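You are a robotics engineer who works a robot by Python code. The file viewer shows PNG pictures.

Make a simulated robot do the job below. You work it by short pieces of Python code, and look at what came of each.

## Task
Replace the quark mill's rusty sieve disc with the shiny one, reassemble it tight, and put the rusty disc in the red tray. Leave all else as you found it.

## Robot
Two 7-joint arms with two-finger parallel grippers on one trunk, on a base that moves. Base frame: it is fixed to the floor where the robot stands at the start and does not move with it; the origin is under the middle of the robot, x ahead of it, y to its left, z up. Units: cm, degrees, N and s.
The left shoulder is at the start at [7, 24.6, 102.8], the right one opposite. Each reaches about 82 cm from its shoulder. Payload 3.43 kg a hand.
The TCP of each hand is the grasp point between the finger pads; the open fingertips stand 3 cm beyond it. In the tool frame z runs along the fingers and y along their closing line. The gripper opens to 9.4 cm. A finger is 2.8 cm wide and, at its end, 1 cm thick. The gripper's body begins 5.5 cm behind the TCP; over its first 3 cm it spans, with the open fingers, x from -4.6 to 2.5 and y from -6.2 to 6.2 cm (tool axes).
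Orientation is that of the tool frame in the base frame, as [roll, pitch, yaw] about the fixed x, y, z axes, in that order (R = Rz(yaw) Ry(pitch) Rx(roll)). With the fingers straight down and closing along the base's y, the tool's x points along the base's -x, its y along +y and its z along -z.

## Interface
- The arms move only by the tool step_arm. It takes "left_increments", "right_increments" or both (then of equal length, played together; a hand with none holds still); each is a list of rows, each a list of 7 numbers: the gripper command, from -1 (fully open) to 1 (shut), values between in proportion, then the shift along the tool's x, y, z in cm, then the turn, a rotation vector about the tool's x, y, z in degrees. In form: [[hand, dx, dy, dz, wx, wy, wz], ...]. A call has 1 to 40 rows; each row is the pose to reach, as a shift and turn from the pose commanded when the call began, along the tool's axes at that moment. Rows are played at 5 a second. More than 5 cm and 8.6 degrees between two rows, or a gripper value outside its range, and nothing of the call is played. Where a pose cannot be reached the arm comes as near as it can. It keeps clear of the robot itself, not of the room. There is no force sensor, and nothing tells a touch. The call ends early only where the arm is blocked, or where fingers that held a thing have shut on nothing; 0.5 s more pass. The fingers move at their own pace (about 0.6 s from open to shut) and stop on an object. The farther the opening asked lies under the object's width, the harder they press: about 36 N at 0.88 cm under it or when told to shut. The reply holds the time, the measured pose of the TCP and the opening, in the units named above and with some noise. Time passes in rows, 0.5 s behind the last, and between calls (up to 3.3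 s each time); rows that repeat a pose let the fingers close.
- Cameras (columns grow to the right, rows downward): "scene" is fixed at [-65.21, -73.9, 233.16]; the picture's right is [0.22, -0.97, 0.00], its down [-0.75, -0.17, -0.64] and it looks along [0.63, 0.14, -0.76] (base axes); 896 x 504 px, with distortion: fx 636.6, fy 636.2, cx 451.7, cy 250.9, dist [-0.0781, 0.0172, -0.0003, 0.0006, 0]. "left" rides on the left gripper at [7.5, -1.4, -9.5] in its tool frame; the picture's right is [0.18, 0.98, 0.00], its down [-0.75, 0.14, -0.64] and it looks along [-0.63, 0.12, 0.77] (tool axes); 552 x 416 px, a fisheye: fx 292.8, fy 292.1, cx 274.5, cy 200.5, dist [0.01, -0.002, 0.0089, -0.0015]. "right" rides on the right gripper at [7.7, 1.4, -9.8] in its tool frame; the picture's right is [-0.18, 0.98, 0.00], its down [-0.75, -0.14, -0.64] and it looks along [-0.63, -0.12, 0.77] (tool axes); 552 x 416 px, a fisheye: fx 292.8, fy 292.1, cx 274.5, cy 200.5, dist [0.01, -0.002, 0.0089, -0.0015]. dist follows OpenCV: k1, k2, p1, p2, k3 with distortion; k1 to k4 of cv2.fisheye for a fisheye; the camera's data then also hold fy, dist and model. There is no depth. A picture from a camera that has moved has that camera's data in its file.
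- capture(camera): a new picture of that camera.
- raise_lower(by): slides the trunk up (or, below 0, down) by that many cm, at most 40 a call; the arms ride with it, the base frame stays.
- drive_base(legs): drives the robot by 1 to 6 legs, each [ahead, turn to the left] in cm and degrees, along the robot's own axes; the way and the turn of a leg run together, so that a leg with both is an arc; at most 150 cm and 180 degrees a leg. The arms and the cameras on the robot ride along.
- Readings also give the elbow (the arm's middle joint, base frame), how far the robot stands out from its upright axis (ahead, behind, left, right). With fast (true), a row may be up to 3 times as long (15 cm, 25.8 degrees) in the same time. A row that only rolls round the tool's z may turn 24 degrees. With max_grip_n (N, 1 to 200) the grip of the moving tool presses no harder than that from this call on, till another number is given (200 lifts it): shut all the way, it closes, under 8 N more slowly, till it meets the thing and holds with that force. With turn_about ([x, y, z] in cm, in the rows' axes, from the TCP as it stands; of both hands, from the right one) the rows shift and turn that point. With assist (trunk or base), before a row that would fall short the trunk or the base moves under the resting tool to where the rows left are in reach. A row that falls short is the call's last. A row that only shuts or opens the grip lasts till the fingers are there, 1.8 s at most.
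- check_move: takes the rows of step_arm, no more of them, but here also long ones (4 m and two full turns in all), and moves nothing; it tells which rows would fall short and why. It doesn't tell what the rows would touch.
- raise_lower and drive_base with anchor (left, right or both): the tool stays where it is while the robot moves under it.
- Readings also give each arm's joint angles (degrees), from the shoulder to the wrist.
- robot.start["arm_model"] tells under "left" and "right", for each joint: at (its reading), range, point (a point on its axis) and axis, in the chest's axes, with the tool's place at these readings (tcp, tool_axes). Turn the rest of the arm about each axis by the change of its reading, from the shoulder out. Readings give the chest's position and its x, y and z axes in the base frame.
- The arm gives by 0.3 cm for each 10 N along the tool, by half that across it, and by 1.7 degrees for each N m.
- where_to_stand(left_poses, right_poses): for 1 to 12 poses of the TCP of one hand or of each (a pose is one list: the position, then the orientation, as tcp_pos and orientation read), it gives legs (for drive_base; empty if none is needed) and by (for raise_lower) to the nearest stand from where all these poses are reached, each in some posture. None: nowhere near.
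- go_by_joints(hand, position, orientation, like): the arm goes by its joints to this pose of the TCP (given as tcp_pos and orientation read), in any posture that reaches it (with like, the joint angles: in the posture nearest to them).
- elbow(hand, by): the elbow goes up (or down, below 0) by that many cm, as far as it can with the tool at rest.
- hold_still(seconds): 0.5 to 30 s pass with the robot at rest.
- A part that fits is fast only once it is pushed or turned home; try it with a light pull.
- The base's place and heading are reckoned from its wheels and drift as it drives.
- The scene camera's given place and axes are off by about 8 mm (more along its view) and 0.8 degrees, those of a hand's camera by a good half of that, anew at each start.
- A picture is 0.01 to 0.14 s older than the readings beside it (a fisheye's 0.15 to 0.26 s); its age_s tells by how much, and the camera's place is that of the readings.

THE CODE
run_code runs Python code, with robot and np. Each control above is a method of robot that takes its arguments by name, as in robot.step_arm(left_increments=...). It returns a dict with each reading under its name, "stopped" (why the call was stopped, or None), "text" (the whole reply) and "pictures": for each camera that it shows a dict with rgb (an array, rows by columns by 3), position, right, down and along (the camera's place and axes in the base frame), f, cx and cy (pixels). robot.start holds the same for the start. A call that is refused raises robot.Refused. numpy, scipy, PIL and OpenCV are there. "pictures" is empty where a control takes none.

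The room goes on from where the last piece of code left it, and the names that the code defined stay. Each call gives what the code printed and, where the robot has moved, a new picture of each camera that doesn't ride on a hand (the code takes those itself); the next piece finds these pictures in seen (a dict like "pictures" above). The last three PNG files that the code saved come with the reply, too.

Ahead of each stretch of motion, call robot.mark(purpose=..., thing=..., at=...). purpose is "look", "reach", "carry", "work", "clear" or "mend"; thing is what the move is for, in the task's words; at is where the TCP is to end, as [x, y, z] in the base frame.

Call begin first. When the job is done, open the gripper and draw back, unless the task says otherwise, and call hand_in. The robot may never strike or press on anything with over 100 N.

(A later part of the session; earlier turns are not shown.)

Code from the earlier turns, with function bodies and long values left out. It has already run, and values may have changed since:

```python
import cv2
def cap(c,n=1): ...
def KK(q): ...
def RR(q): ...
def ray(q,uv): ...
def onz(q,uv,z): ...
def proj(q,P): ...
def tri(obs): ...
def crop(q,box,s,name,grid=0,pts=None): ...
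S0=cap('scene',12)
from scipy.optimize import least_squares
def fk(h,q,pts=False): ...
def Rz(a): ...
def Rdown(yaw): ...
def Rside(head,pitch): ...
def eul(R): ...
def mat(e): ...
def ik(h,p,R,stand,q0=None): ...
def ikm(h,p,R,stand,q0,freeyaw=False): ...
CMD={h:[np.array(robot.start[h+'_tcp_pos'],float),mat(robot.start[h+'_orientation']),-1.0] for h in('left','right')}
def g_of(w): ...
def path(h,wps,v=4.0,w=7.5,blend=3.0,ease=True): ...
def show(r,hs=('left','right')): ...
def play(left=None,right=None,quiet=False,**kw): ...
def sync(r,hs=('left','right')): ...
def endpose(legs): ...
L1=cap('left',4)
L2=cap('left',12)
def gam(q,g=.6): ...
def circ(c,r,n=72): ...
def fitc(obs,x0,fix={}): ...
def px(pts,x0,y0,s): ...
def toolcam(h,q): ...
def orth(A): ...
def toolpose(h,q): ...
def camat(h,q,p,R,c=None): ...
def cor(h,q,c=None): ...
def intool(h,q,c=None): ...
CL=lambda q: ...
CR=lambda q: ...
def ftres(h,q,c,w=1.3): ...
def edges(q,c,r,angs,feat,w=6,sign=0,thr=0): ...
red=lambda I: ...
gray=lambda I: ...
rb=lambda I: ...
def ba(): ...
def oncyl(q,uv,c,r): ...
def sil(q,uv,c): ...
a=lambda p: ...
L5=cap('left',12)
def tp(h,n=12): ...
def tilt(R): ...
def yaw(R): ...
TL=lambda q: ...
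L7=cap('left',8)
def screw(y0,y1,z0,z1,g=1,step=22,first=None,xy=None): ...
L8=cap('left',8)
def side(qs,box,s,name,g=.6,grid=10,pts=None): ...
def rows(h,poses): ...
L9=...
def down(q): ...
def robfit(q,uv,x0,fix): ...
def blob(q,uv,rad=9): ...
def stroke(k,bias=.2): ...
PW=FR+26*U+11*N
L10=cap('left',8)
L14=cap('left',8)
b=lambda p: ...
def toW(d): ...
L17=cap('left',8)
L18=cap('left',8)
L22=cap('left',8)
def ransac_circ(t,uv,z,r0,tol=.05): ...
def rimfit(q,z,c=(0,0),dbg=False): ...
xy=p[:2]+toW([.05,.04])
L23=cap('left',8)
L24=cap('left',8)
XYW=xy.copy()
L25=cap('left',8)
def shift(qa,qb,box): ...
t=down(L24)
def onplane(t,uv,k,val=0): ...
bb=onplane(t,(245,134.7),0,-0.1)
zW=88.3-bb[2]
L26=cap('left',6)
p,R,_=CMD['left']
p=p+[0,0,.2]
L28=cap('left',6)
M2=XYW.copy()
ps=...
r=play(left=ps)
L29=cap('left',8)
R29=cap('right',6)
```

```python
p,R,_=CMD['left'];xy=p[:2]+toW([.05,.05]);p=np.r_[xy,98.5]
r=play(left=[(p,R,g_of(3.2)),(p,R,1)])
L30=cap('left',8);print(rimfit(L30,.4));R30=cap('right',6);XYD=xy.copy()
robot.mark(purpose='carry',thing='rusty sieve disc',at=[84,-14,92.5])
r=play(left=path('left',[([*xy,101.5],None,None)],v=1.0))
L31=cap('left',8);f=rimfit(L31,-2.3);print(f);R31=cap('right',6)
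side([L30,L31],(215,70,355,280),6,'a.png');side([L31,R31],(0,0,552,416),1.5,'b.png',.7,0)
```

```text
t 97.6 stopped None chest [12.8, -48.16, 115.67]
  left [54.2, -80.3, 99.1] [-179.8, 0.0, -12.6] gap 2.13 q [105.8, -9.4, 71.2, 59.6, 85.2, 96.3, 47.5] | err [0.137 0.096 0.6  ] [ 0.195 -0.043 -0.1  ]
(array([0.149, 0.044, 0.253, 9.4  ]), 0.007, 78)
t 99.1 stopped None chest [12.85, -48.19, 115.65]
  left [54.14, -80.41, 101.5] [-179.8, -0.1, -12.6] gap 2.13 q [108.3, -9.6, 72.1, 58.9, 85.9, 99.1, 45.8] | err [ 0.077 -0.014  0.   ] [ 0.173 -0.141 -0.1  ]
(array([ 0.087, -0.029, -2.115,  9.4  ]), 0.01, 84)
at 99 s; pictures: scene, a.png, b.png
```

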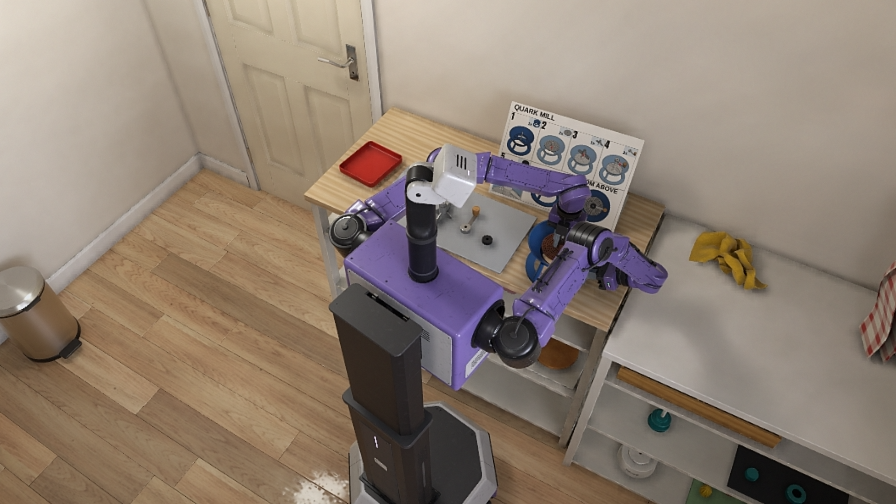

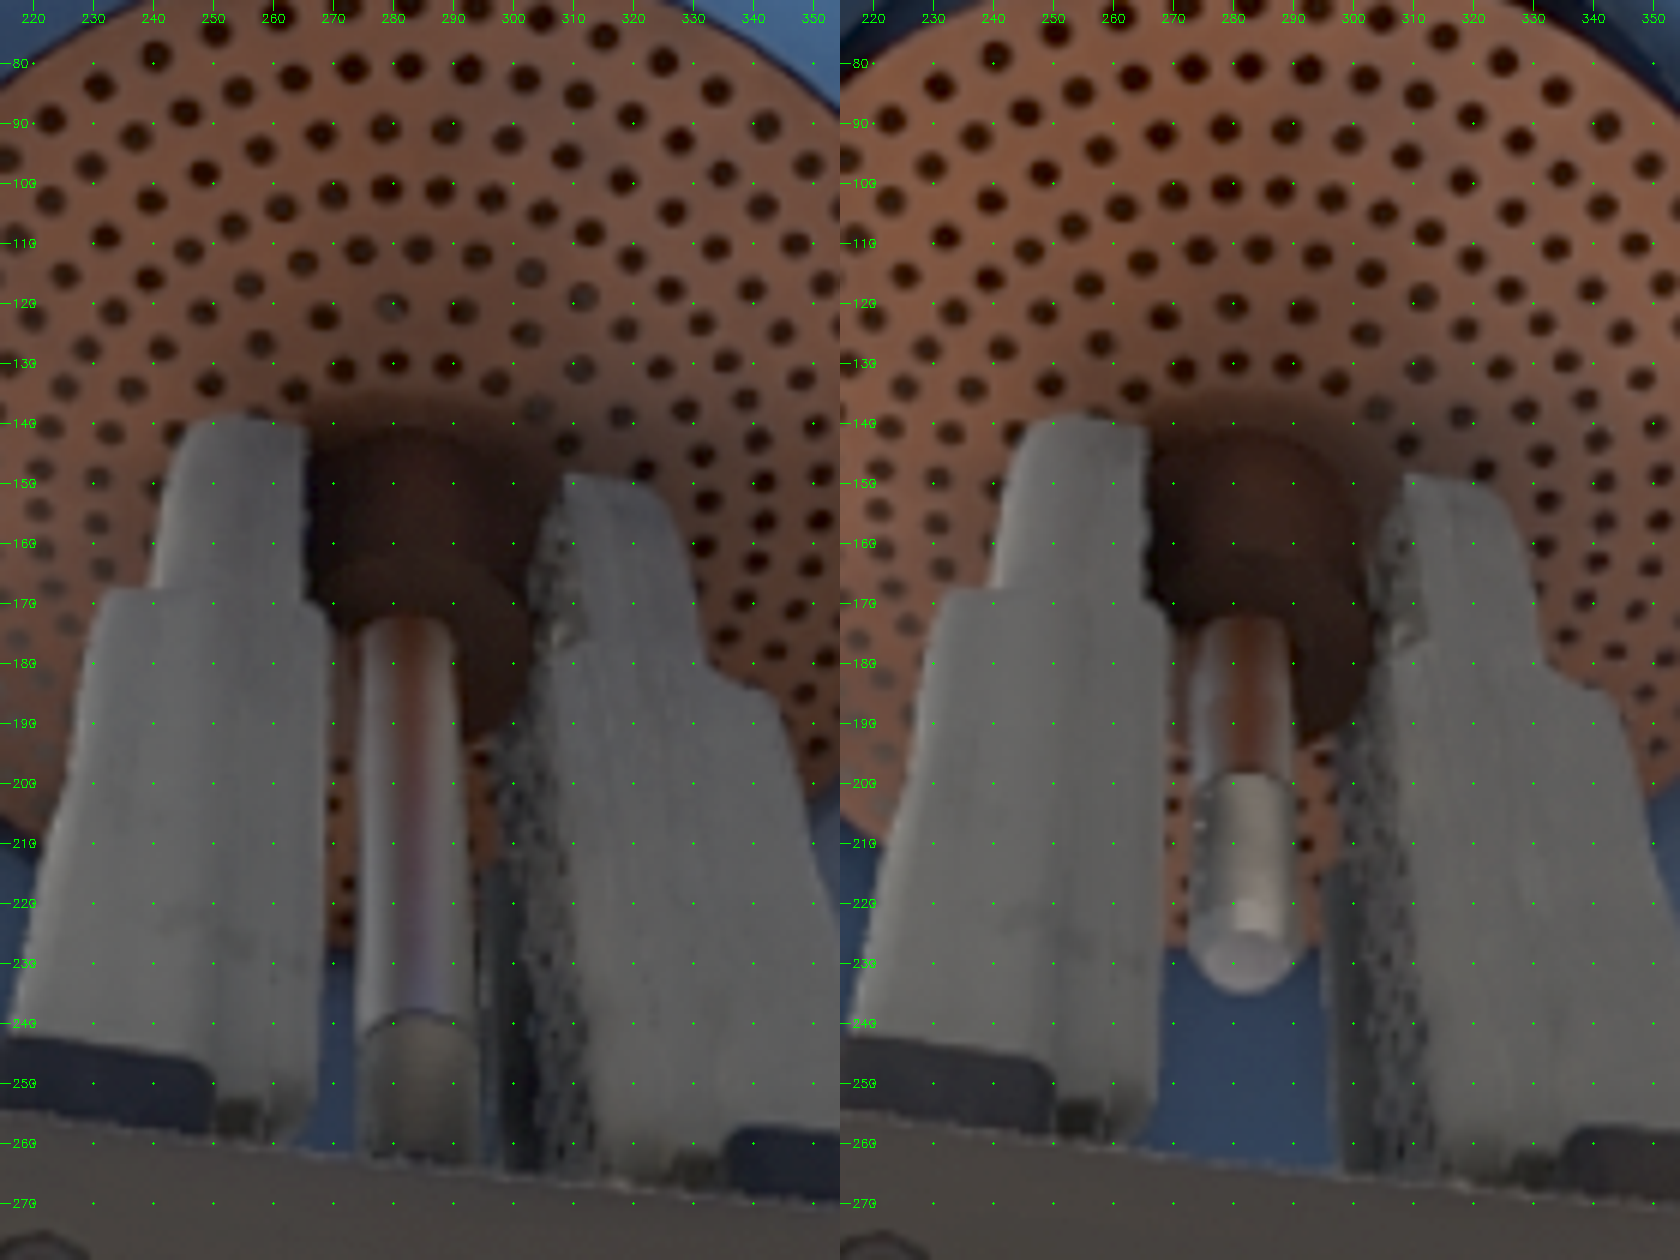

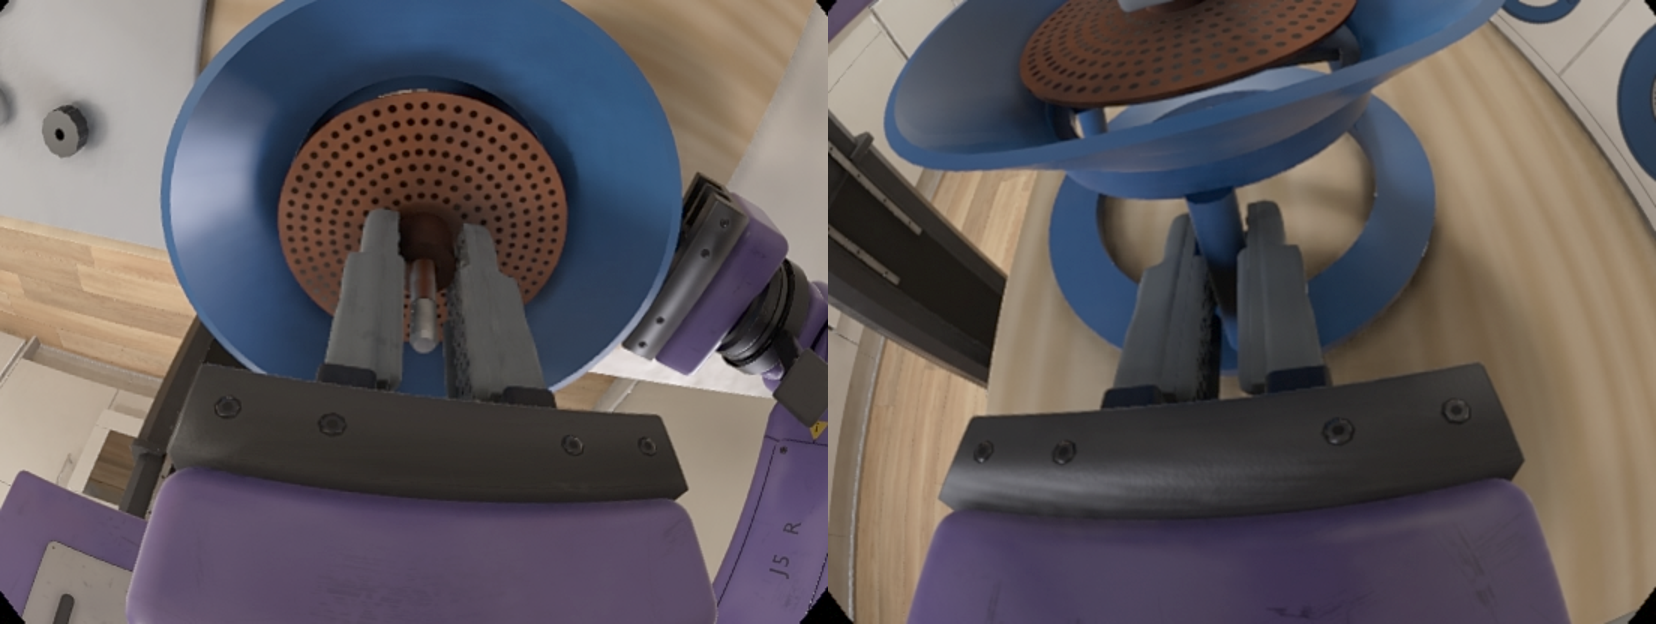

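```python
q=CL(L2);T=onz(q,[(521,126),(550,138.5),(521,189),(490,180)],90.3);print(T,T.mean(0))
print('shiny',onz(q,(481.8,129.8),90.6),onz(q,(477,124.5),88.6))
# old frame -> present frame from the mat's corners
A=np.array([onz(CL(L1),uv,87.9)[:2] for uv in[(16,65.5),(17,153)]]);print(A)
T1=onz(CL(L1),[(201,185),(253,210),(221,248.5)],90.0);print(T1,(T1[0]+T1[2])/2)
Ts=onz(S0,[(370,140),(401,156),(370,183),(339,165)],89.3).mean(0);mf=onz(S0,[(499.5,272.5),(365,213)],87.2)
mf2=onz(q,[(310.5,35),(519,79)],88.25);print(mf,mf2)
def cz(p): return complex(p[0],p[1])
k=(cz(mf2[1])-cz(mf2[0]))/(cz(mf[1])-cz(mf[0]));w=cz(mf2[0])+k*(cz(Ts)-cz(mf[0]));PT=np.array([w.real,w.imag]);print(abs(k),np.degrees(np.angle(k)),PT)
ps1=path('left',[([*xy,109.5],None,None)],v=1.8)
r=play(left=ps1);L32=cap('left',8);print(rimfit(L32,-10.2))
ps=path('left',[([64,-47,108.5],Rdown(175),None),([*PT,103],Rdown(185),None),([*PT,97.5],None,None)],v=4.5,blend=8)
c=robot.check_move(left_increments=rows('left',ps+[(np.r_[PT,92.3],Rdown(185),1)]))['text'];print(len(ps),c)
R32=cap('right',6);side([L32,R32],(0,0,552,416),1.5,'b.png',.7,0)
```

```text
[[ 73.193 -17.91   90.3  ]
 [ 78.201  -5.512  90.3  ]
 [ 93.772 -11.576  90.3  ]
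 [ 87.893 -24.615  90.3  ]] [ 83.265 -14.903  90.3  ]
shiny [ 72.487 -30.415  90.6  ] [ 72.168 -30.513  88.6  ]
[[ 49.422 -64.138]
 [ 74.273 -71.909]]
[[ 74.402 -16.289  90.   ]
 [ 79.471  -3.844  90.   ]
 [ 94.949 -10.471  90.   ]] [ 84.676 -13.38   90.   ]
[[ 49.739 -61.696  87.2  ]
 [ 63.759 -16.013  87.2  ]] [[ 48.613 -64.696  88.25 ]
 [ 62.15  -18.992  88.25 ]]
0.9975003788963657 0.5632289783177135 [ 83.786 -13.707]
t 100.9 stopped None chest [12.84, -48.2, 115.65]
  left [54.2, -80.4, 109.57] [-179.8, 0.0, -12.6] gap 2.13 q [115.9, -11.5, 73.8, 52.7, 87.7, 109.0, 37.7] | err [ 0.137 -0.004  0.07 ] [ 0.195 -0.043 -0.1  ]
(array([ 0.035, -0.175, -9.938,  9.4  ]), 0.016, 86)
20 every row is in reach
at 101 s; pictures: scene, b.png
```

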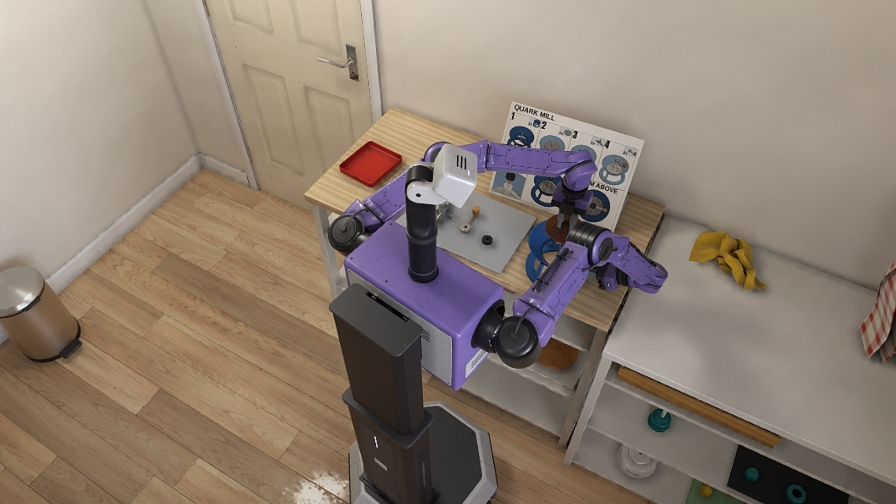

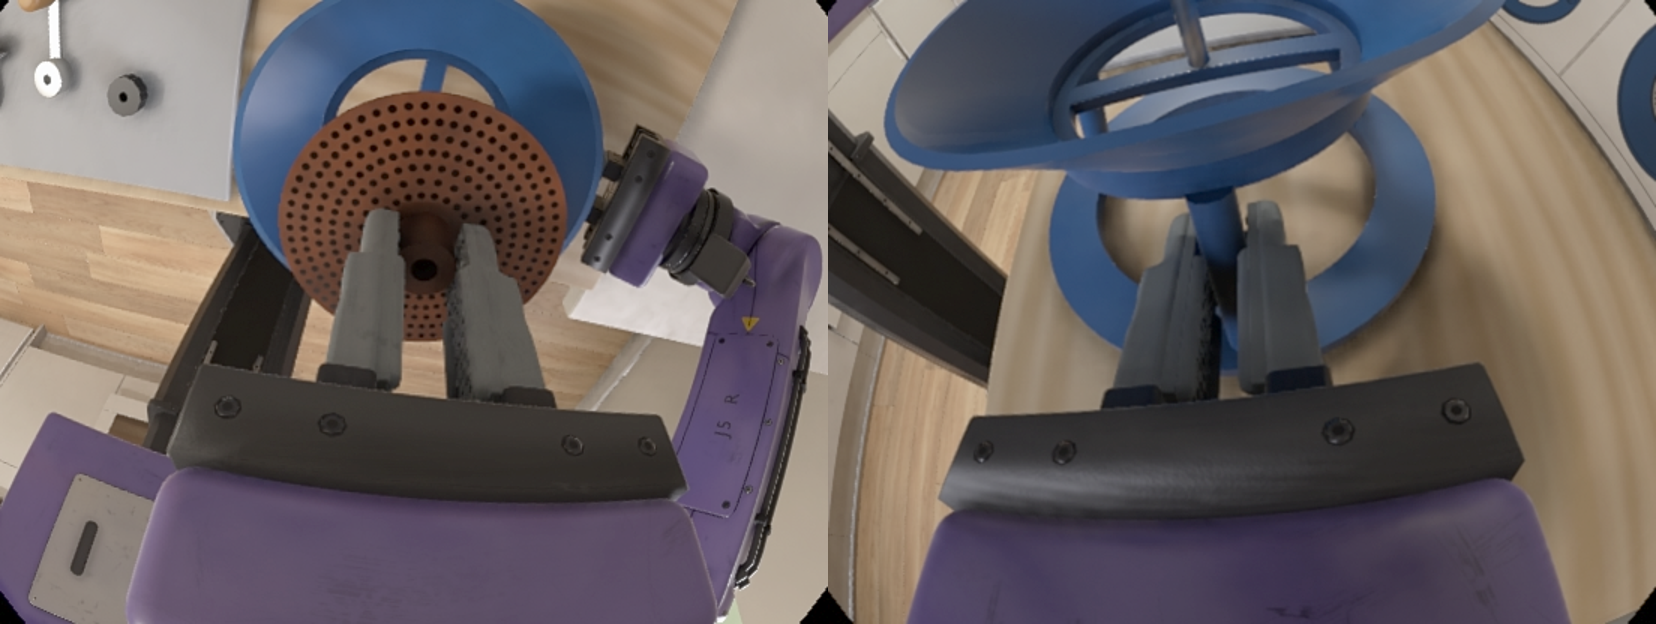

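```python
PT=np.array([83.6,-14.1])
robot.mark(purpose='carry',thing='rusty sieve disc',at=[*PT,92.4])
ps=path('left',[([64,-47,108.5],Rdown(175),None),([*PT,103],Rdown(185),None),([*PT,97],None,None)],v=4.5,blend=8)
r=play(left=ps);L33=cap('left',8)
crop(gam(L33,.8),(100,0,470,290),4,'a.png',20)
```

```text
t 105.3 stopped None chest [12.86, -48.17, 115.65]
  left [83.62, -13.78, 96.79] [179.9, -0.1, 5.0] gap 2.13 q [122.1, 70.9, 44.7, 63.9, 75.8, 97.8, -12.0] | err [ 0.02  0.32 -0.21] [-0.091 -0.108 -0.   ]
at 105 s; pictures: scene, a.png
```

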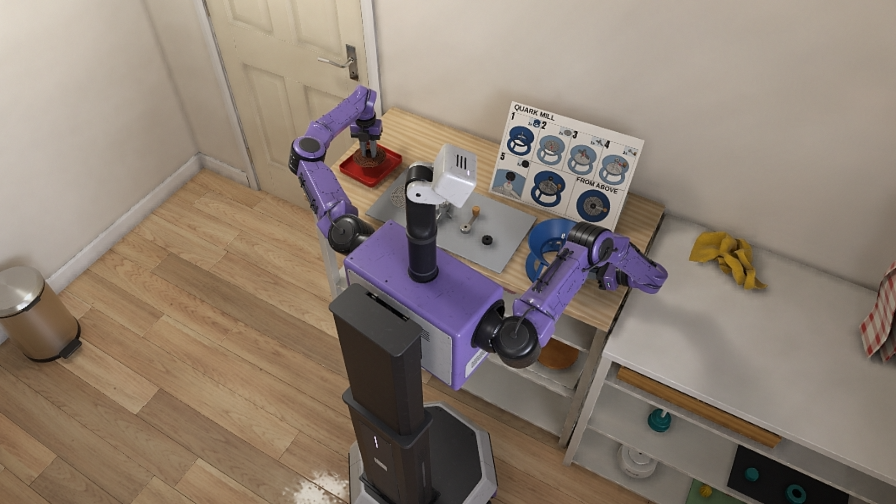

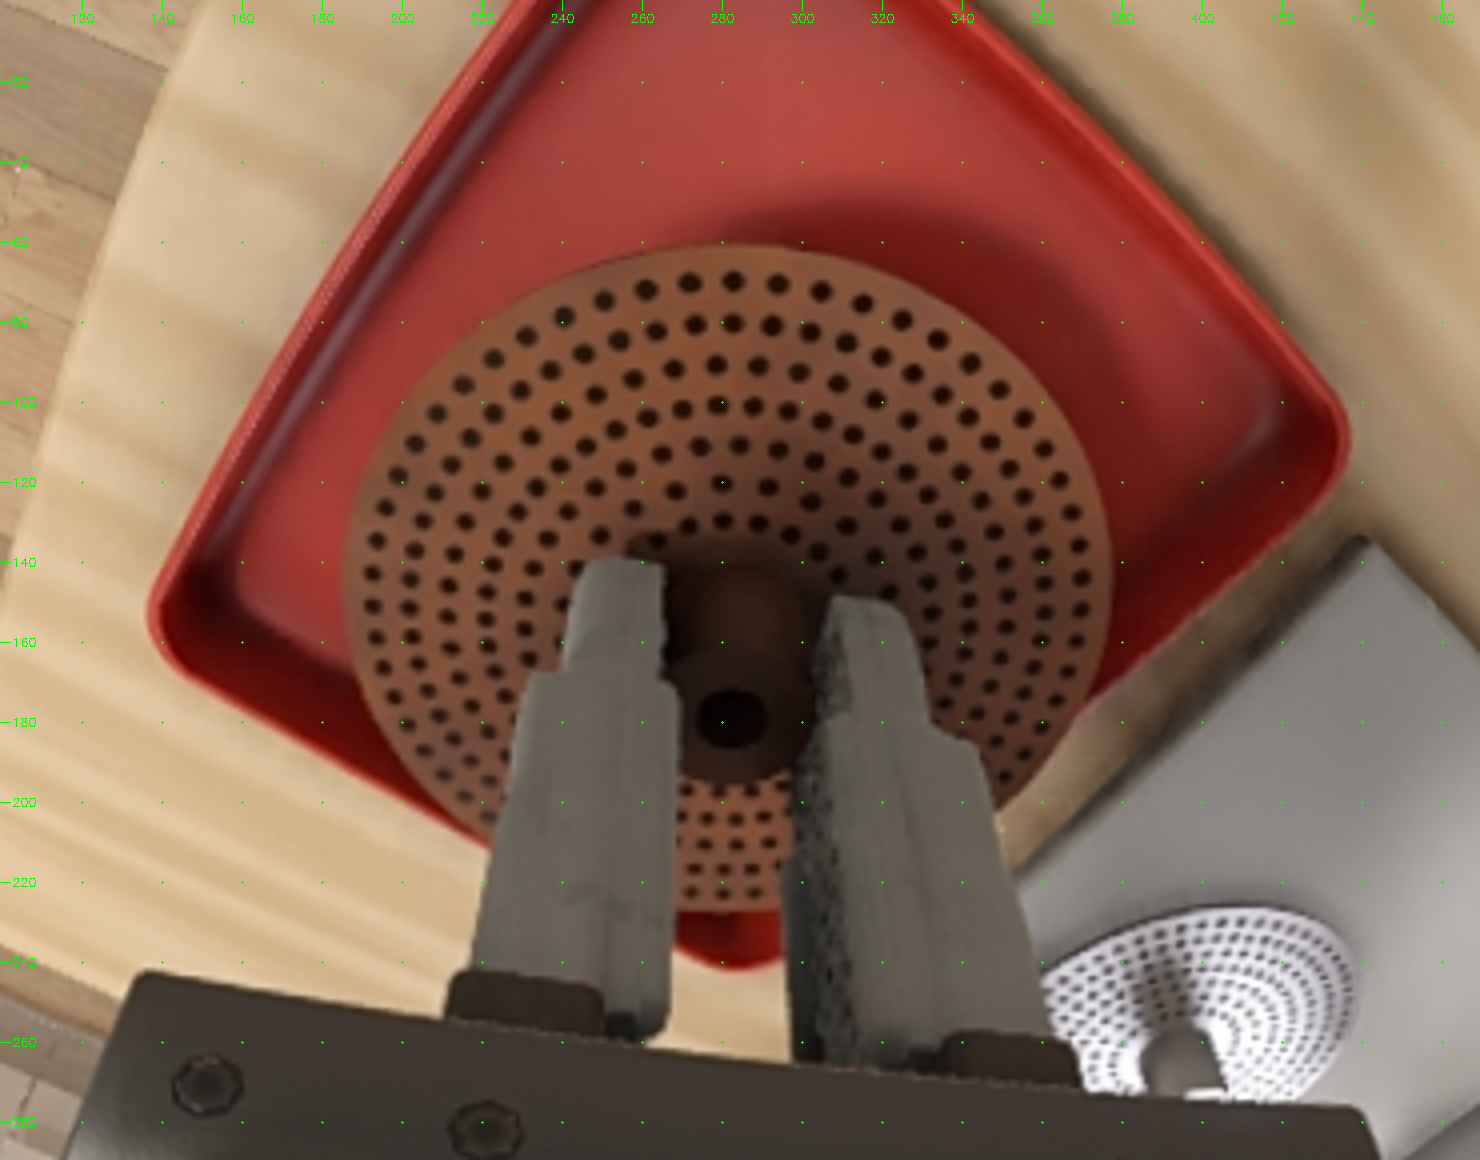

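```python
q=CL(L33);b=lambda p:px(p,100,0,4)
E=onz(q,b([(150,622),(1350,440),(738,968),(420,130),(220,475),(1100,140),(1280,335),(1250,568),(1120,682),(230,708),(450,830)]),90.3);print(E);ct=(E[0]+E[1])/2;print(ct,toolpose('left',L33)[0])
def discfit(q,z,feat=red,sign=-1,r0=5.55):
    t=down(q);x=[0,0,z,r0]
    for w in(4,2):
        uv=edges(t,x[:3],r0,np.r_[np.arange(52,308,2),np.arange(-8,8,2)],feat,w,sign,3);uv=ransac_circ(t,uv,x[2],r0,.04);x,e=fitc([(t,uv)],x,{3:r0})
    return x,e,len(uv)
print(discfit(L30,-3.7),discfit(L31,-3.7),discfit(L33,-3.7,lambda I:I[...,1],0))
print('bore',onplane(down(L33),(282.3,179),0,.1))
print('shiny',fitc([(q,b([(1250,905),(1357,1000),(1310,1100),(1100,945),(1320,925),(1045,975)]))],[72,-30,88.6,5.5],{2:88.6}))
print('mat corner',tri([(q,b((1362,537))),(CL(L2),(482.5,171.5))]))
```

```text
[[ 79.805  -4.301  90.3  ]
 [ 88.816 -22.887  90.3  ]
 [ 74.335 -16.745  90.3  ]
 [ 88.967  -7.853  90.3  ]
 [ 82.954  -5.505  90.3  ]
 [ 91.529 -16.879  90.3  ]
 [ 89.906 -20.797  90.3  ]
 [ 86.039 -22.342  90.3  ]
 [ 83.186 -21.143  90.3  ]
 [ 78.282  -5.895  90.3  ]
 [ 76.504 -10.345  90.3  ]]
[ 84.31  -13.594  90.3  ] [ 83.708 -13.727  96.775]
(array([ 0.233,  0.04 , -4.083,  5.55 ]), 0.012, 121) (array([ 0.204,  0.032, -4.058,  5.55 ]), 0.011, 114) (array([ 0.208,  0.036, -4.072,  5.55 ]), 0.017, 119)
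bore [ 0.1    0.033 -1.858]
shiny (array([ 71.8  , -29.758,  88.6  ,   5.798]), 0.15)
mat corner (array([ 86.674, -25.909,  87.938]), [array([-0.5,  0.2]), array([-0.1,  0.1])])
at 105 s; pictures: none, as the robot has not moved
```

```python
PT=np.array([84.2,-14.05])
r=play(left=path('left',[([*PT,94.5],None,None),([*PT,92.35],None,None)],v=1.4))
L34=cap('left',4)
robot.mark(purpose='clear',thing='rusty sieve disc',at=[*PT,92.4])
p,R,_=CMD['left'];r=play(left=[(p,R,g_of(4.4))]);L35=cap('left',4)
print(shift(L34,L35,(250,70,320,125)))
PS=np.array([72.15,-30.0])
robot.mark(purpose='reach',thing='shiny sieve disc',at=[*PS,92.3])
r=play(left=path('left',[([*PT,98.5],None,None),([*PS,98.5],Rdown(167.5),None),([*PS,95.2],None,None)],v=3.5,blend=3))
L36=cap('left',8)
side([L35,L36],(100,0,470,290),2.4,'a.png',.9,20)
```

```text
t 106.9 stopped None chest [12.81, -48.21, 115.67]
  left [84.37, -13.83, 92.44] [179.9, -0.1, 5.1] gap 2.13 q [113.5, 68.6, 46.1, 60.4, 82.1, 90.0, -10.4] | err [0.17 0.22 0.09] [-0.091 -0.108  0.1  ]
t 107.6 stopped None chest [12.84, -48.18, 115.65]
  left [84.34, -13.89, 92.25] [180.0, -0.1, 5.0] gap 4.39 q [113.4, 68.8, 46.1, 60.8, 82.0, 89.7, -10.1] | err [ 0.14  0.16 -0.1 ] [ 0.009 -0.1    0.   ]
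(array([-0.453,  0.386], dtype=float32), 0.943)
t 110.2 stopped None chest [12.85, -48.18, 115.65]
  left [72.4, -29.81, 95.22] [179.7, 0.2, -12.4] gap 4.39 q [129.7, 77.3, 43.3, 104.8, 67.0, 96.4, 7.0] | err [0.25 0.19 0.02] [-0.25   0.26   0.101]
at 110 s; pictures: scene, a.png
```

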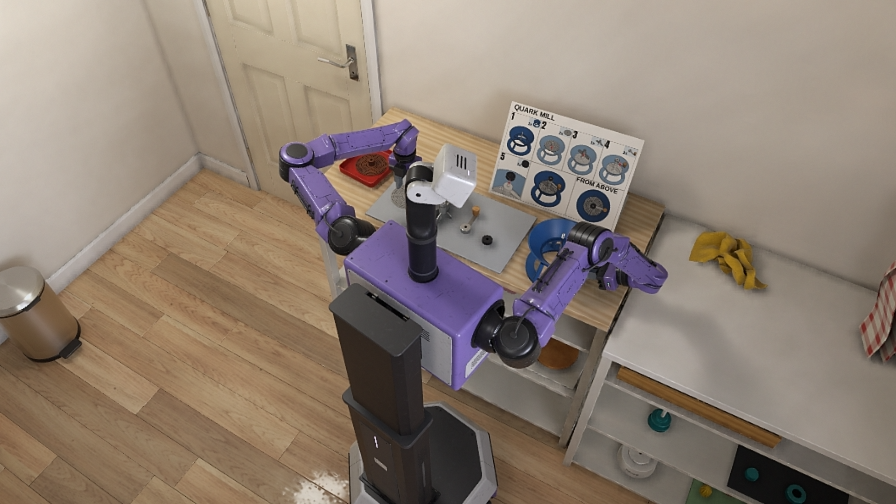

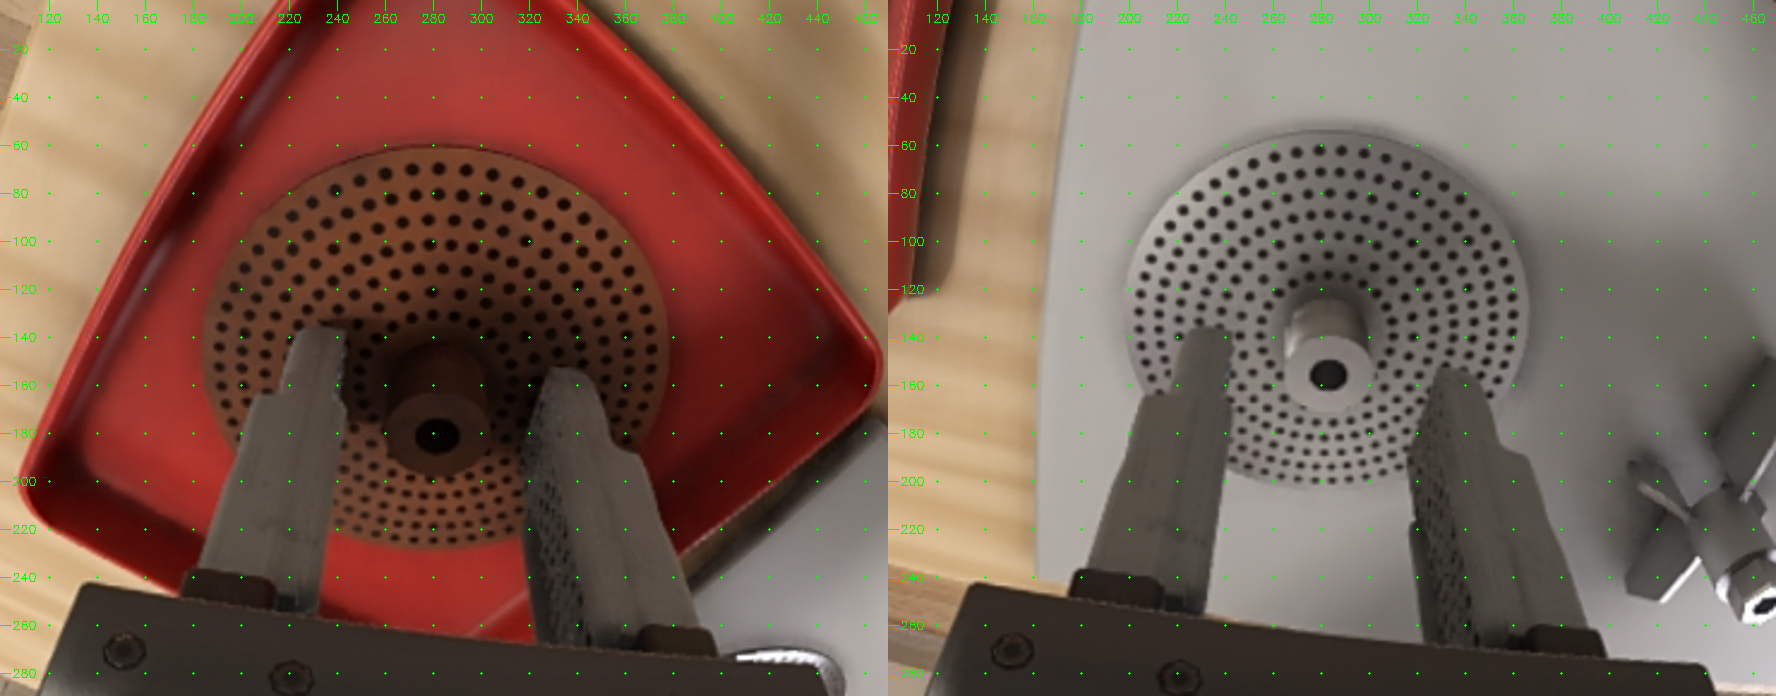

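```python
from scipy import ndimage as ndi
def holes(q):
    I=q['rgb'].astype(np.float32)[...,:2].mean(2)
    bg=cv2.morphologyEx(cv2.GaussianBlur(I,(0,0),.6),cv2.MORPH_CLOSE,cv2.getStructuringElement(cv2.MORPH_ELLIPSE,(9,9)))
    D=(bg-I)/(bg+5);lab,n=ndi.label(D>.28);out=[]
    for i,sl in enumerate(ndi.find_objects(lab)):
        m=lab[sl]==i+1
        if 5<=m.sum()<=40 and max(m.shape)<=8:
            w=(D[sl]-.2)*m;y,x=np.mgrid[sl];out.append([(w*x).sum()/w.sum(),(w*y).sum()/w.sum()])
    return np.array(out)
def planepts(t,uv,x):
    n=np.array([np.tan(np.radians(x[3])),np.tan(np.radians(x[4])),1]);d=ray(t,uv);s=((x[:3]-t['position'])@n)/(d@n)
    return t['position']+d*s[:,None]-x[:3]
t=down(L33);uv=holes(L33);rr=np.linalg.norm(planepts(t,uv,np.array([.208,.036,-4.07,0,0])),axis=1);print(np.sort(rr[rr<5.6])[::6].round(2))
```

```text
[1.38 1.8  2.34 2.44 2.89 2.9  2.9  2.98 3.43 3.44 3.45 3.45 3.45 3.98 3.99 4.   4.   4.01 4.01 4.53 4.54 4.54 4.55 4.56 4.56 4.56 4.57 5.09 5.09
 5.09 5.1  5.11 5.11 5.12 5.34]
at 110 s; pictures: none, as the robot has not moved
```

```python
RINGS=5.11-0.553*np.arange(7)
def ringfit(q,x0,tilt=True):
    t=down(q);uv=holes(q);x=np.r_[x0[:3],0,0].astype(float)
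    for tol in(.22,.12,.06,.04):
        rr=np.linalg.norm(planepts(t,uv,x),axis=1);k=np.abs(rr[:,None]-RINGS).argmin(1);m=np.abs(rr-RINGS[k])<tol
        wt=0.0001 if (tilt and tol<.1) else 10
        s=least_squares(lambda y:np.r_[np.linalg.norm(planepts(t,uv[m],y),axis=1)-RINGS[k[m]],wt*y[3:]],x,loss='soft_l1',f_scale=.02);x=s.x
    return x,round(float(np.std(s.fun)),4),int(m.sum())
for n,q,x0 in[('L7',L7,[.03,0,-9.8]),('L9',L9,[.03,0,-9.9]),('L8',L8,[.03,0,-9.8]),('L22',L22,[.1,.05,-6.0]),('L29',L29,[.2,.1,-4.3]),('L30',L30,[.2,.04,-4.07]),('L33',L33,[.2,.04,-4.07]),('L36',L36,[.3,.08,-6.9])]: print(n,ringfit(q,x0),ringfit(q,x0,False))
print(onplane(down(L36),(282.8,155.5),2,-4.6))
```

```text
L7 (array([ 0.105,  0.02 , -9.885,  0.452,  0.304]), 0.0077, 188) (array([ 0.112,  0.018, -9.901,  0.   ,  0.   ]), 0.0085, 187)
L9 (array([ 0.108,  0.016, -9.986,  0.46 ,  0.317]), 0.0085, 184) (array([  0.115,   0.016, -10.001,   0.   ,   0.   ]), 0.0095, 184)
L8 (array([ 0.141,  0.023, -9.907,  0.181,  0.316]), 0.0086, 156) (array([ 0.146,  0.021, -9.912,  0.   ,  0.   ]), 0.0095, 157)
L22 (array([ 0.158,  0.053, -6.132,  0.399,  0.549]), 0.0084, 168) (array([ 0.167,  0.051, -6.142,  0.   ,  0.   ]), 0.0104, 167)
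L29 (array([ 0.202,  0.107, -4.351,  0.086,  0.319]), 0.0072, 203) (array([ 0.207,  0.105, -4.362,  0.   ,  0.   ]), 0.0085, 203)
L30 (array([ 0.224,  0.046, -4.064,  0.179,  0.37 ]), 0.0069, 175) (array([ 0.23 ,  0.044, -4.074,  0.   ,  0.   ]), 0.0086, 175)
L33 (array([ 0.219,  0.046, -4.07 ,  0.022,  0.398]), 0.0073, 200) (array([ 0.222,  0.041, -4.074,  0.   ,  0.   ]), 0.0085, 198)
L36 (array([ 0.396,  0.163, -6.742,  0.395,  0.709]), 0.0077, 246) (array([ 0.411,  0.162, -6.786,  0.   ,  0.   ]), 0.0127, 245)
[ 0.34   0.145 -4.6  ]
at 110 s; pictures: none, as the robot has not moved
```

```python
RINGS=RINGS*.992
f=ringfit(L36,[.33,.16,-6.6])[0];print(f,ringfit(L30,[.15,.04,-3.93]),ringfit(L7,[.03,0,-9.7]))
p,R,_=CMD['left'];xy=p[:2]+toW(f[:2]-[.04,.03]);z=p[2]+f[2]+3.95
r=play(left=path('left',[([*xy,z],None,g_of(3.5))],v=1.5))
L37=cap('left',6);f=ringfit(L37,[.03,.02,-4.0]);print(f)
side([L37],(170,40,400,250),5,'a.png',.9,20,pts=[proj(down(L37),circ(f[0][:3],RINGS[0]))])
```

```text
[ 0.326  0.147 -6.607  0.395  0.709] (array([ 0.156,  0.031, -3.951,  0.179,  0.369]), 0.0068, 175) (array([ 0.038,  0.005, -9.725,  0.452,  0.304]), 0.0077, 188)
t 111.4 stopped None chest [12.85, -48.19, 115.65]
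  left [72.02, -30.15, 92.27] [179.8, -0.1, -12.3] gap 3.49 q [126.2, 76.8, 42.5, 105.3, 67.5, 91.1, 10.3] | err [ 0.175 -0.098 -0.273] [-0.217 -0.055  0.2  ]
(array([ 0.036, -0.07 , -3.558,  0.075,  0.513]), 0.0074, 209)
at 111 s; pictures: scene, a.png
```

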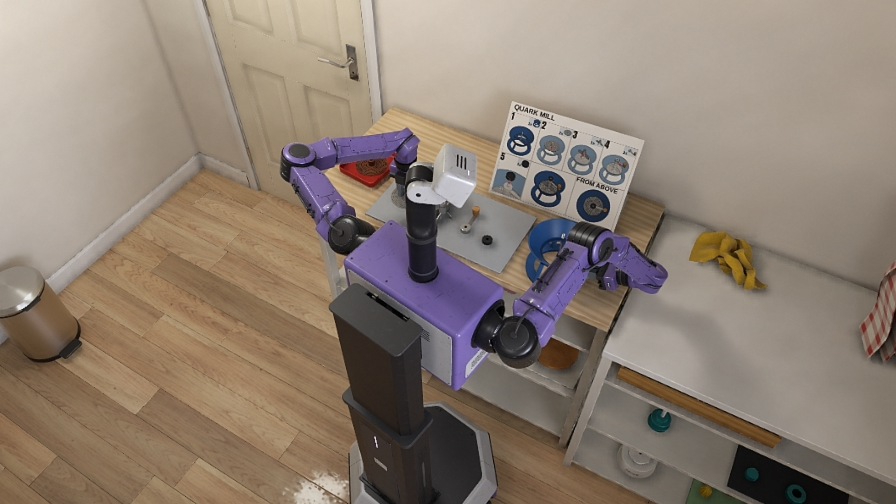

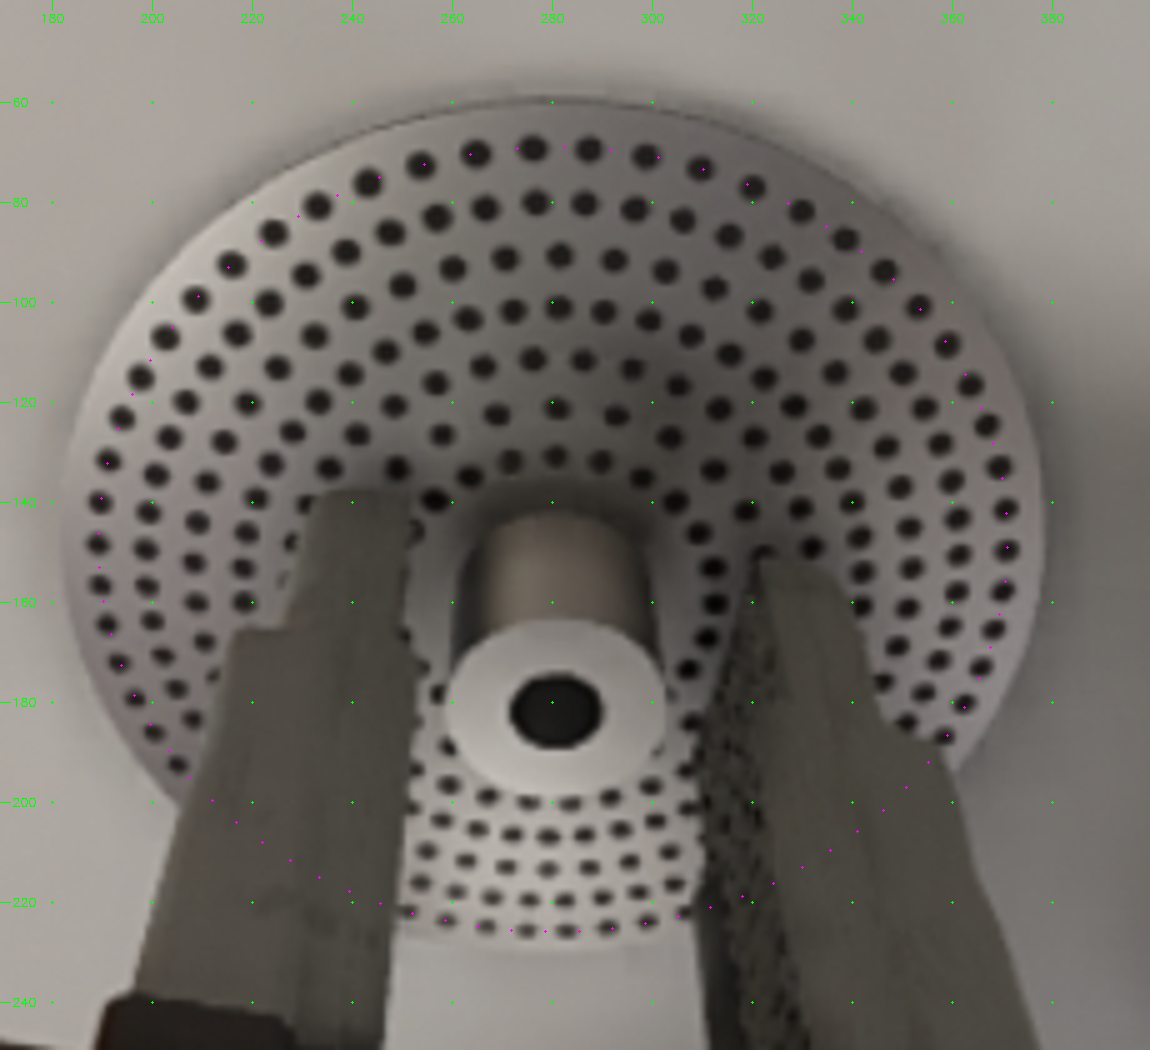

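```python
p,R,_=CMD['left'];p=p+[0,0,.25]
r=play(left=[(p,R,g_of(3.1)),(p,R,1)])
L38=cap('left',6);print(ringfit(L38,[.03,.02,-3.8]))
robot.mark(purpose='carry',thing='shiny sieve disc',at=[54.2,-80.3,98.9])
M3=np.array([54.1,-80.33])
ps=path('left',[([*p[:2],106],None,None),([*(M3+.3*(p[:2]-M3)),110.5],None,None),([*M3,110.8],None,None),([*M3,108.7],None,None)],v=3.8,blend=6)
r=play(left=ps);L39=cap('left',8)
fd=ringfit(L39,[.03,.02,-3.8]);fr=rimfit(L39,-9.4,dbg=1);print(fd,fr[:3])
side([L39],(100,0,470,290),3,'a.png',.9,20,pts=[fr[3]])
```

```text
t 112.2 stopped None chest [12.86, -48.18, 115.65]
  left [72.03, -29.95, 92.48] [179.8, -0.1, -12.3] gap 2.08 q [126.6, 77.1, 42.5, 105.5, 67.3, 91.6, 10.1] | err [ 0.185  0.102 -0.313] [-0.217 -0.055  0.2  ]
(array([ 0.005,  0.032, -3.494,  0.209,  0.667]), 0.0069, 201)
t 116.9 stopped None chest [12.83, -48.19, 115.69]
  left [54.1, -80.06, 108.91] [179.8, -0.1, -12.3] gap 2.08 q [115.6, -10.5, 73.8, 54.8, 88.1, 107.5, 39.6] | err [0.   0.27 0.21] [-0.217 -0.055  0.2  ]
(array([-0.002,  0.031, -3.494,  0.212,  0.635]), 0.007, 202) (array([-0.112, -0.03 , -9.521,  9.4  ]), 0.014, 79)
at 117 s; pictures: scene, a.png
```

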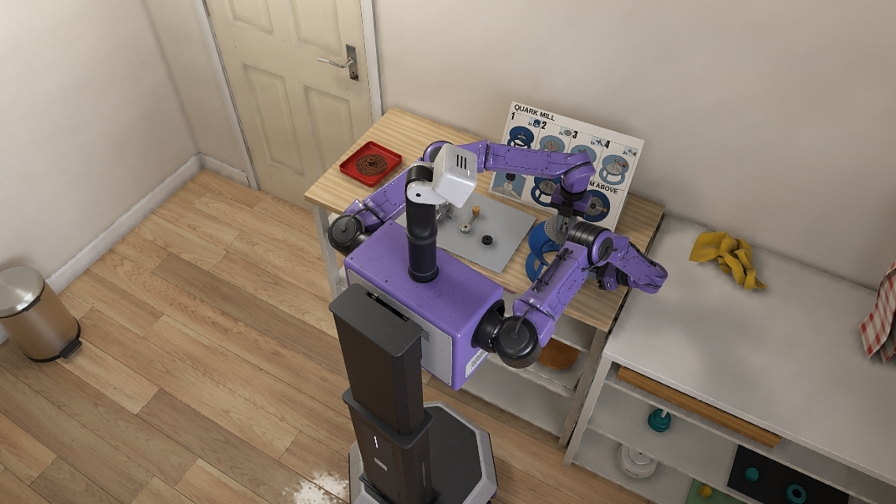

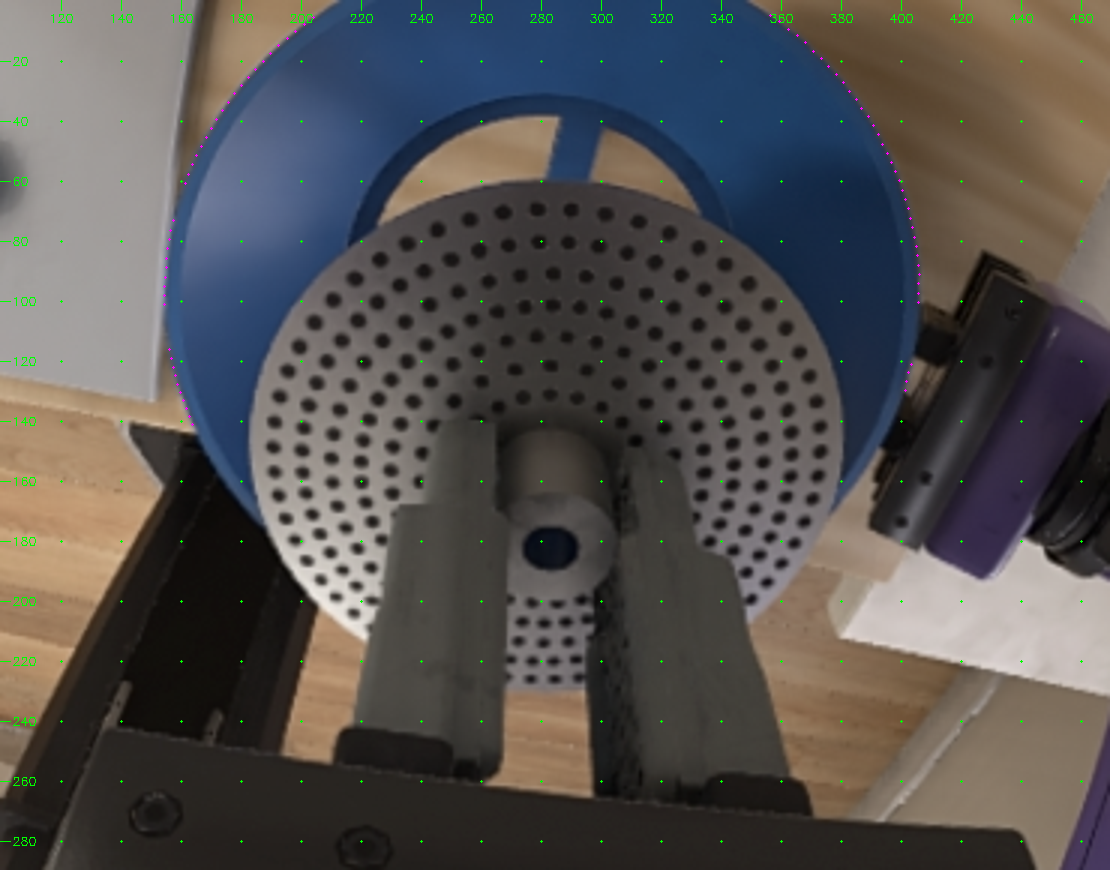

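```python
for n,q,z,tip in[('L5',L5,-8.8,(280.9,149.9)),('L10',L10,-9.3,None),('L14',L14,-8.3,(285.7,156.2)),('L18',L18,-9.5,None),('L24',L24,-11.2,(280.8,130)),('L9',L9,-5.6,(282.44,179.53)),('L17',L17,-5.7,None),('L32',L32,-10,None)]:
    x,e,m,uv=rimfit(q,z,dbg=1);t=down(q);Q=onz(t,uv,x[2]);x2,_=fitc([(t,uv[Q[:,0]<3])],x,{3:9.4})
    print(n,x[:3],x2[:3],None if tip is None else onz(t,tip,x[2]+3.94), ringfit(q,[x[0],x[1],x[2]-4.18])[0] if n!='L32' else '')
for q in(L32,L39):
    x=rimfit(q,-9.7)[0];t=down(q);uv=edges(t,[x[0],x[1],x[2]-4.4],5.0,np.r_[np.arange(120,172,2),np.arange(190,250,2)],red,5,-1,10);print(x,robfit(t,uv,[0,0,x[2]-4.4,5],{2:x[2]-4.4}))
```

```text
L5 [ 0.119 -0.064 -8.72 ] [ 0.119 -0.058 -8.722] [ 0.09  -0.016 -4.78 ] [  0.134  -0.07  -12.904   0.192   0.516]
L10 [ 0.03  -0.221 -9.311] [ 0.048 -0.219 -9.288] None [  0.051  -0.229 -13.471   0.493   0.181]
L14 [ 0.286  0.276 -8.422] [ 0.297  0.278 -8.397] [ 0.286  0.305 -4.482] [  0.298   0.266 -12.553   0.725   0.384]
L18 [-0.002  0.004 -9.504] [ 0.005  0.007 -9.488] None [  0.027  -0.002 -13.68    0.078   0.453]
L24 [ -0.056  -0.033 -11.274] [ -0.051  -0.034 -11.261] [ 0.026 -0.013 -7.334] [ -0.026  -0.063 -15.411   0.205   0.713]
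L9 [ 0.031  0.012 -5.661] [ 0.035  0.012 -5.659] [ 0.035  0.026 -1.721] [ 0.041  0.002 -9.825  0.46   0.317]
L17 [ 0.096 -0.017 -5.743] [ 0.104 -0.01  -5.727] None [ 0.127 -0.019 -9.925  0.014  0.374]
L32 [ 0.035 -0.175 -9.939] [ 0.035 -0.175 -9.941] None 
[ 0.035 -0.175 -9.94   9.4  ] (array([  0.049,  -0.183, -14.34 ,   4.975]), 0.006, 40)
[-0.112 -0.031 -9.522  9.4  ] (array([ -0.12 ,  -0.048, -13.922,   4.971]), 0.008, 44)
at 117 s; pictures: none, as the robot has not moved
```

```python
def spindle(zr,n=4):
    q=cap('left',n);x=rimfit(q,zr)[0];return q,np.array([x[0],x[1]+.025,x[2]+3.94])
def nudge(d,dz,v=.8,dyaw=0,quiet=False):
    p,R,g=CMD['left'];return play(left=path('left',[(np.r_[p[:2]+toW(np.array(d,float)),p[2]+dz],Rz(dyaw)@R,None)],v=v),quiet=quiet)
bore=np.array([-0.003,0.03,-3.7])
tip=np.array([-.112,-.005,-5.58]);e=tip-bore
r=nudge(e[:2],e[2]+.55)
L40,tip=spindle(-8.2);print('tip-bore',tip-bore)
```

```text
t 118.2 stopped None chest [12.84, -48.19, 115.68]
  left [54.2, -80.18, 107.4] [179.8, -0.1, -12.3] gap 2.08 q [114.1, -10.1, 73.4, 55.6, 87.7, 105.8, 40.6] | err [-0.014  0.139  0.03 ] [-0.217 -0.055  0.2  ]
tip-bore [ 0.148  0.051 -0.573]
at 118 s; pictures: scene
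```

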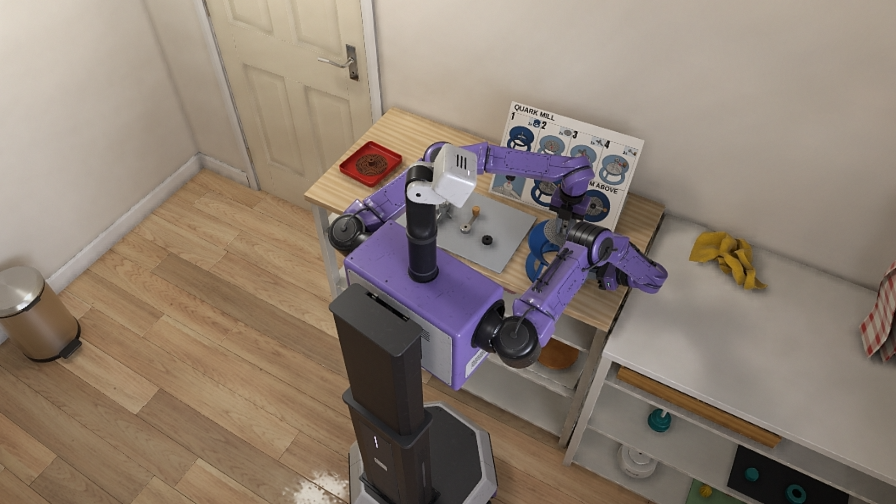

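```python
p,R,g=CMD['left'];xy=p[:2]+toW(np.array([.1,.035]))
r=play(left=[(np.r_[xy,p[2]-.25],R,g),(np.r_[xy,p[2]-.55],R,g),(np.r_[xy,p[2]-.85],R,g),(np.r_[xy,p[2]-1.1],R,g)])
L41,tip=spindle(-7.2);print('tip-bore',tip-bore,ringfit(L41,[0,.03,-3.5]))
```

```text
t 119.4 stopped None chest [12.84, -48.19, 115.68]
  left [54.13, -80.14, 106.45] [179.8, -0.1, -12.4] gap 2.08 q [113.2, -9.7, 73.4, 57.0, 87.4, 104.4, 42.2] | err [0.021 0.192 0.18 ] [-0.217 -0.055  0.1  ]
tip-bore [-0.063  0.031  0.484] (array([-0.002,  0.032, -3.494,  0.218,  0.622]), 0.007, 203)
at 119 s; pictures: scene
```

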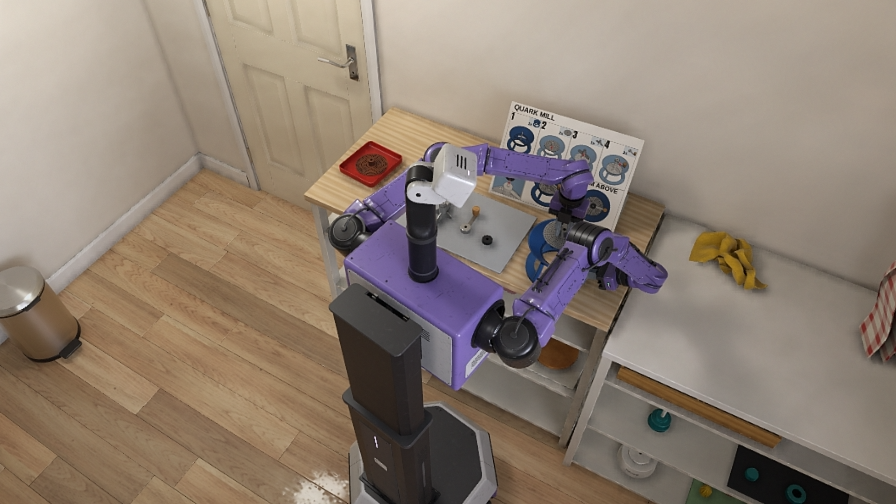

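```python
r=nudge([-.01,.03],-7.3,v=1.3)
L42=cap('left',6);print(rimfit(L42,.15),ringfit(L42,[0,.03,-3.5]));R42=cap('right',6)
side([L42,R42],(0,0,552,416),1.5,'b.png',.7,0)
```

```text
t 121.3 stopped None chest [12.84, -48.19, 115.69]
  left [54.17, -80.27, 99.05] [179.8, -0.1, -12.3] gap 2.08 q [105.7, -9.0, 71.5, 60.3, 85.0, 96.3, 48.1] | err [0.058 0.093 0.08 ] [-0.217 -0.055  0.2  ]
(array([0.032, 0.081, 0.02 , 9.4  ]), 0.009, 77) (array([-0.003,  0.031, -3.493,  0.234,  0.576]), 0.0071, 194)
at 121 s; pictures: scene, b.png
```

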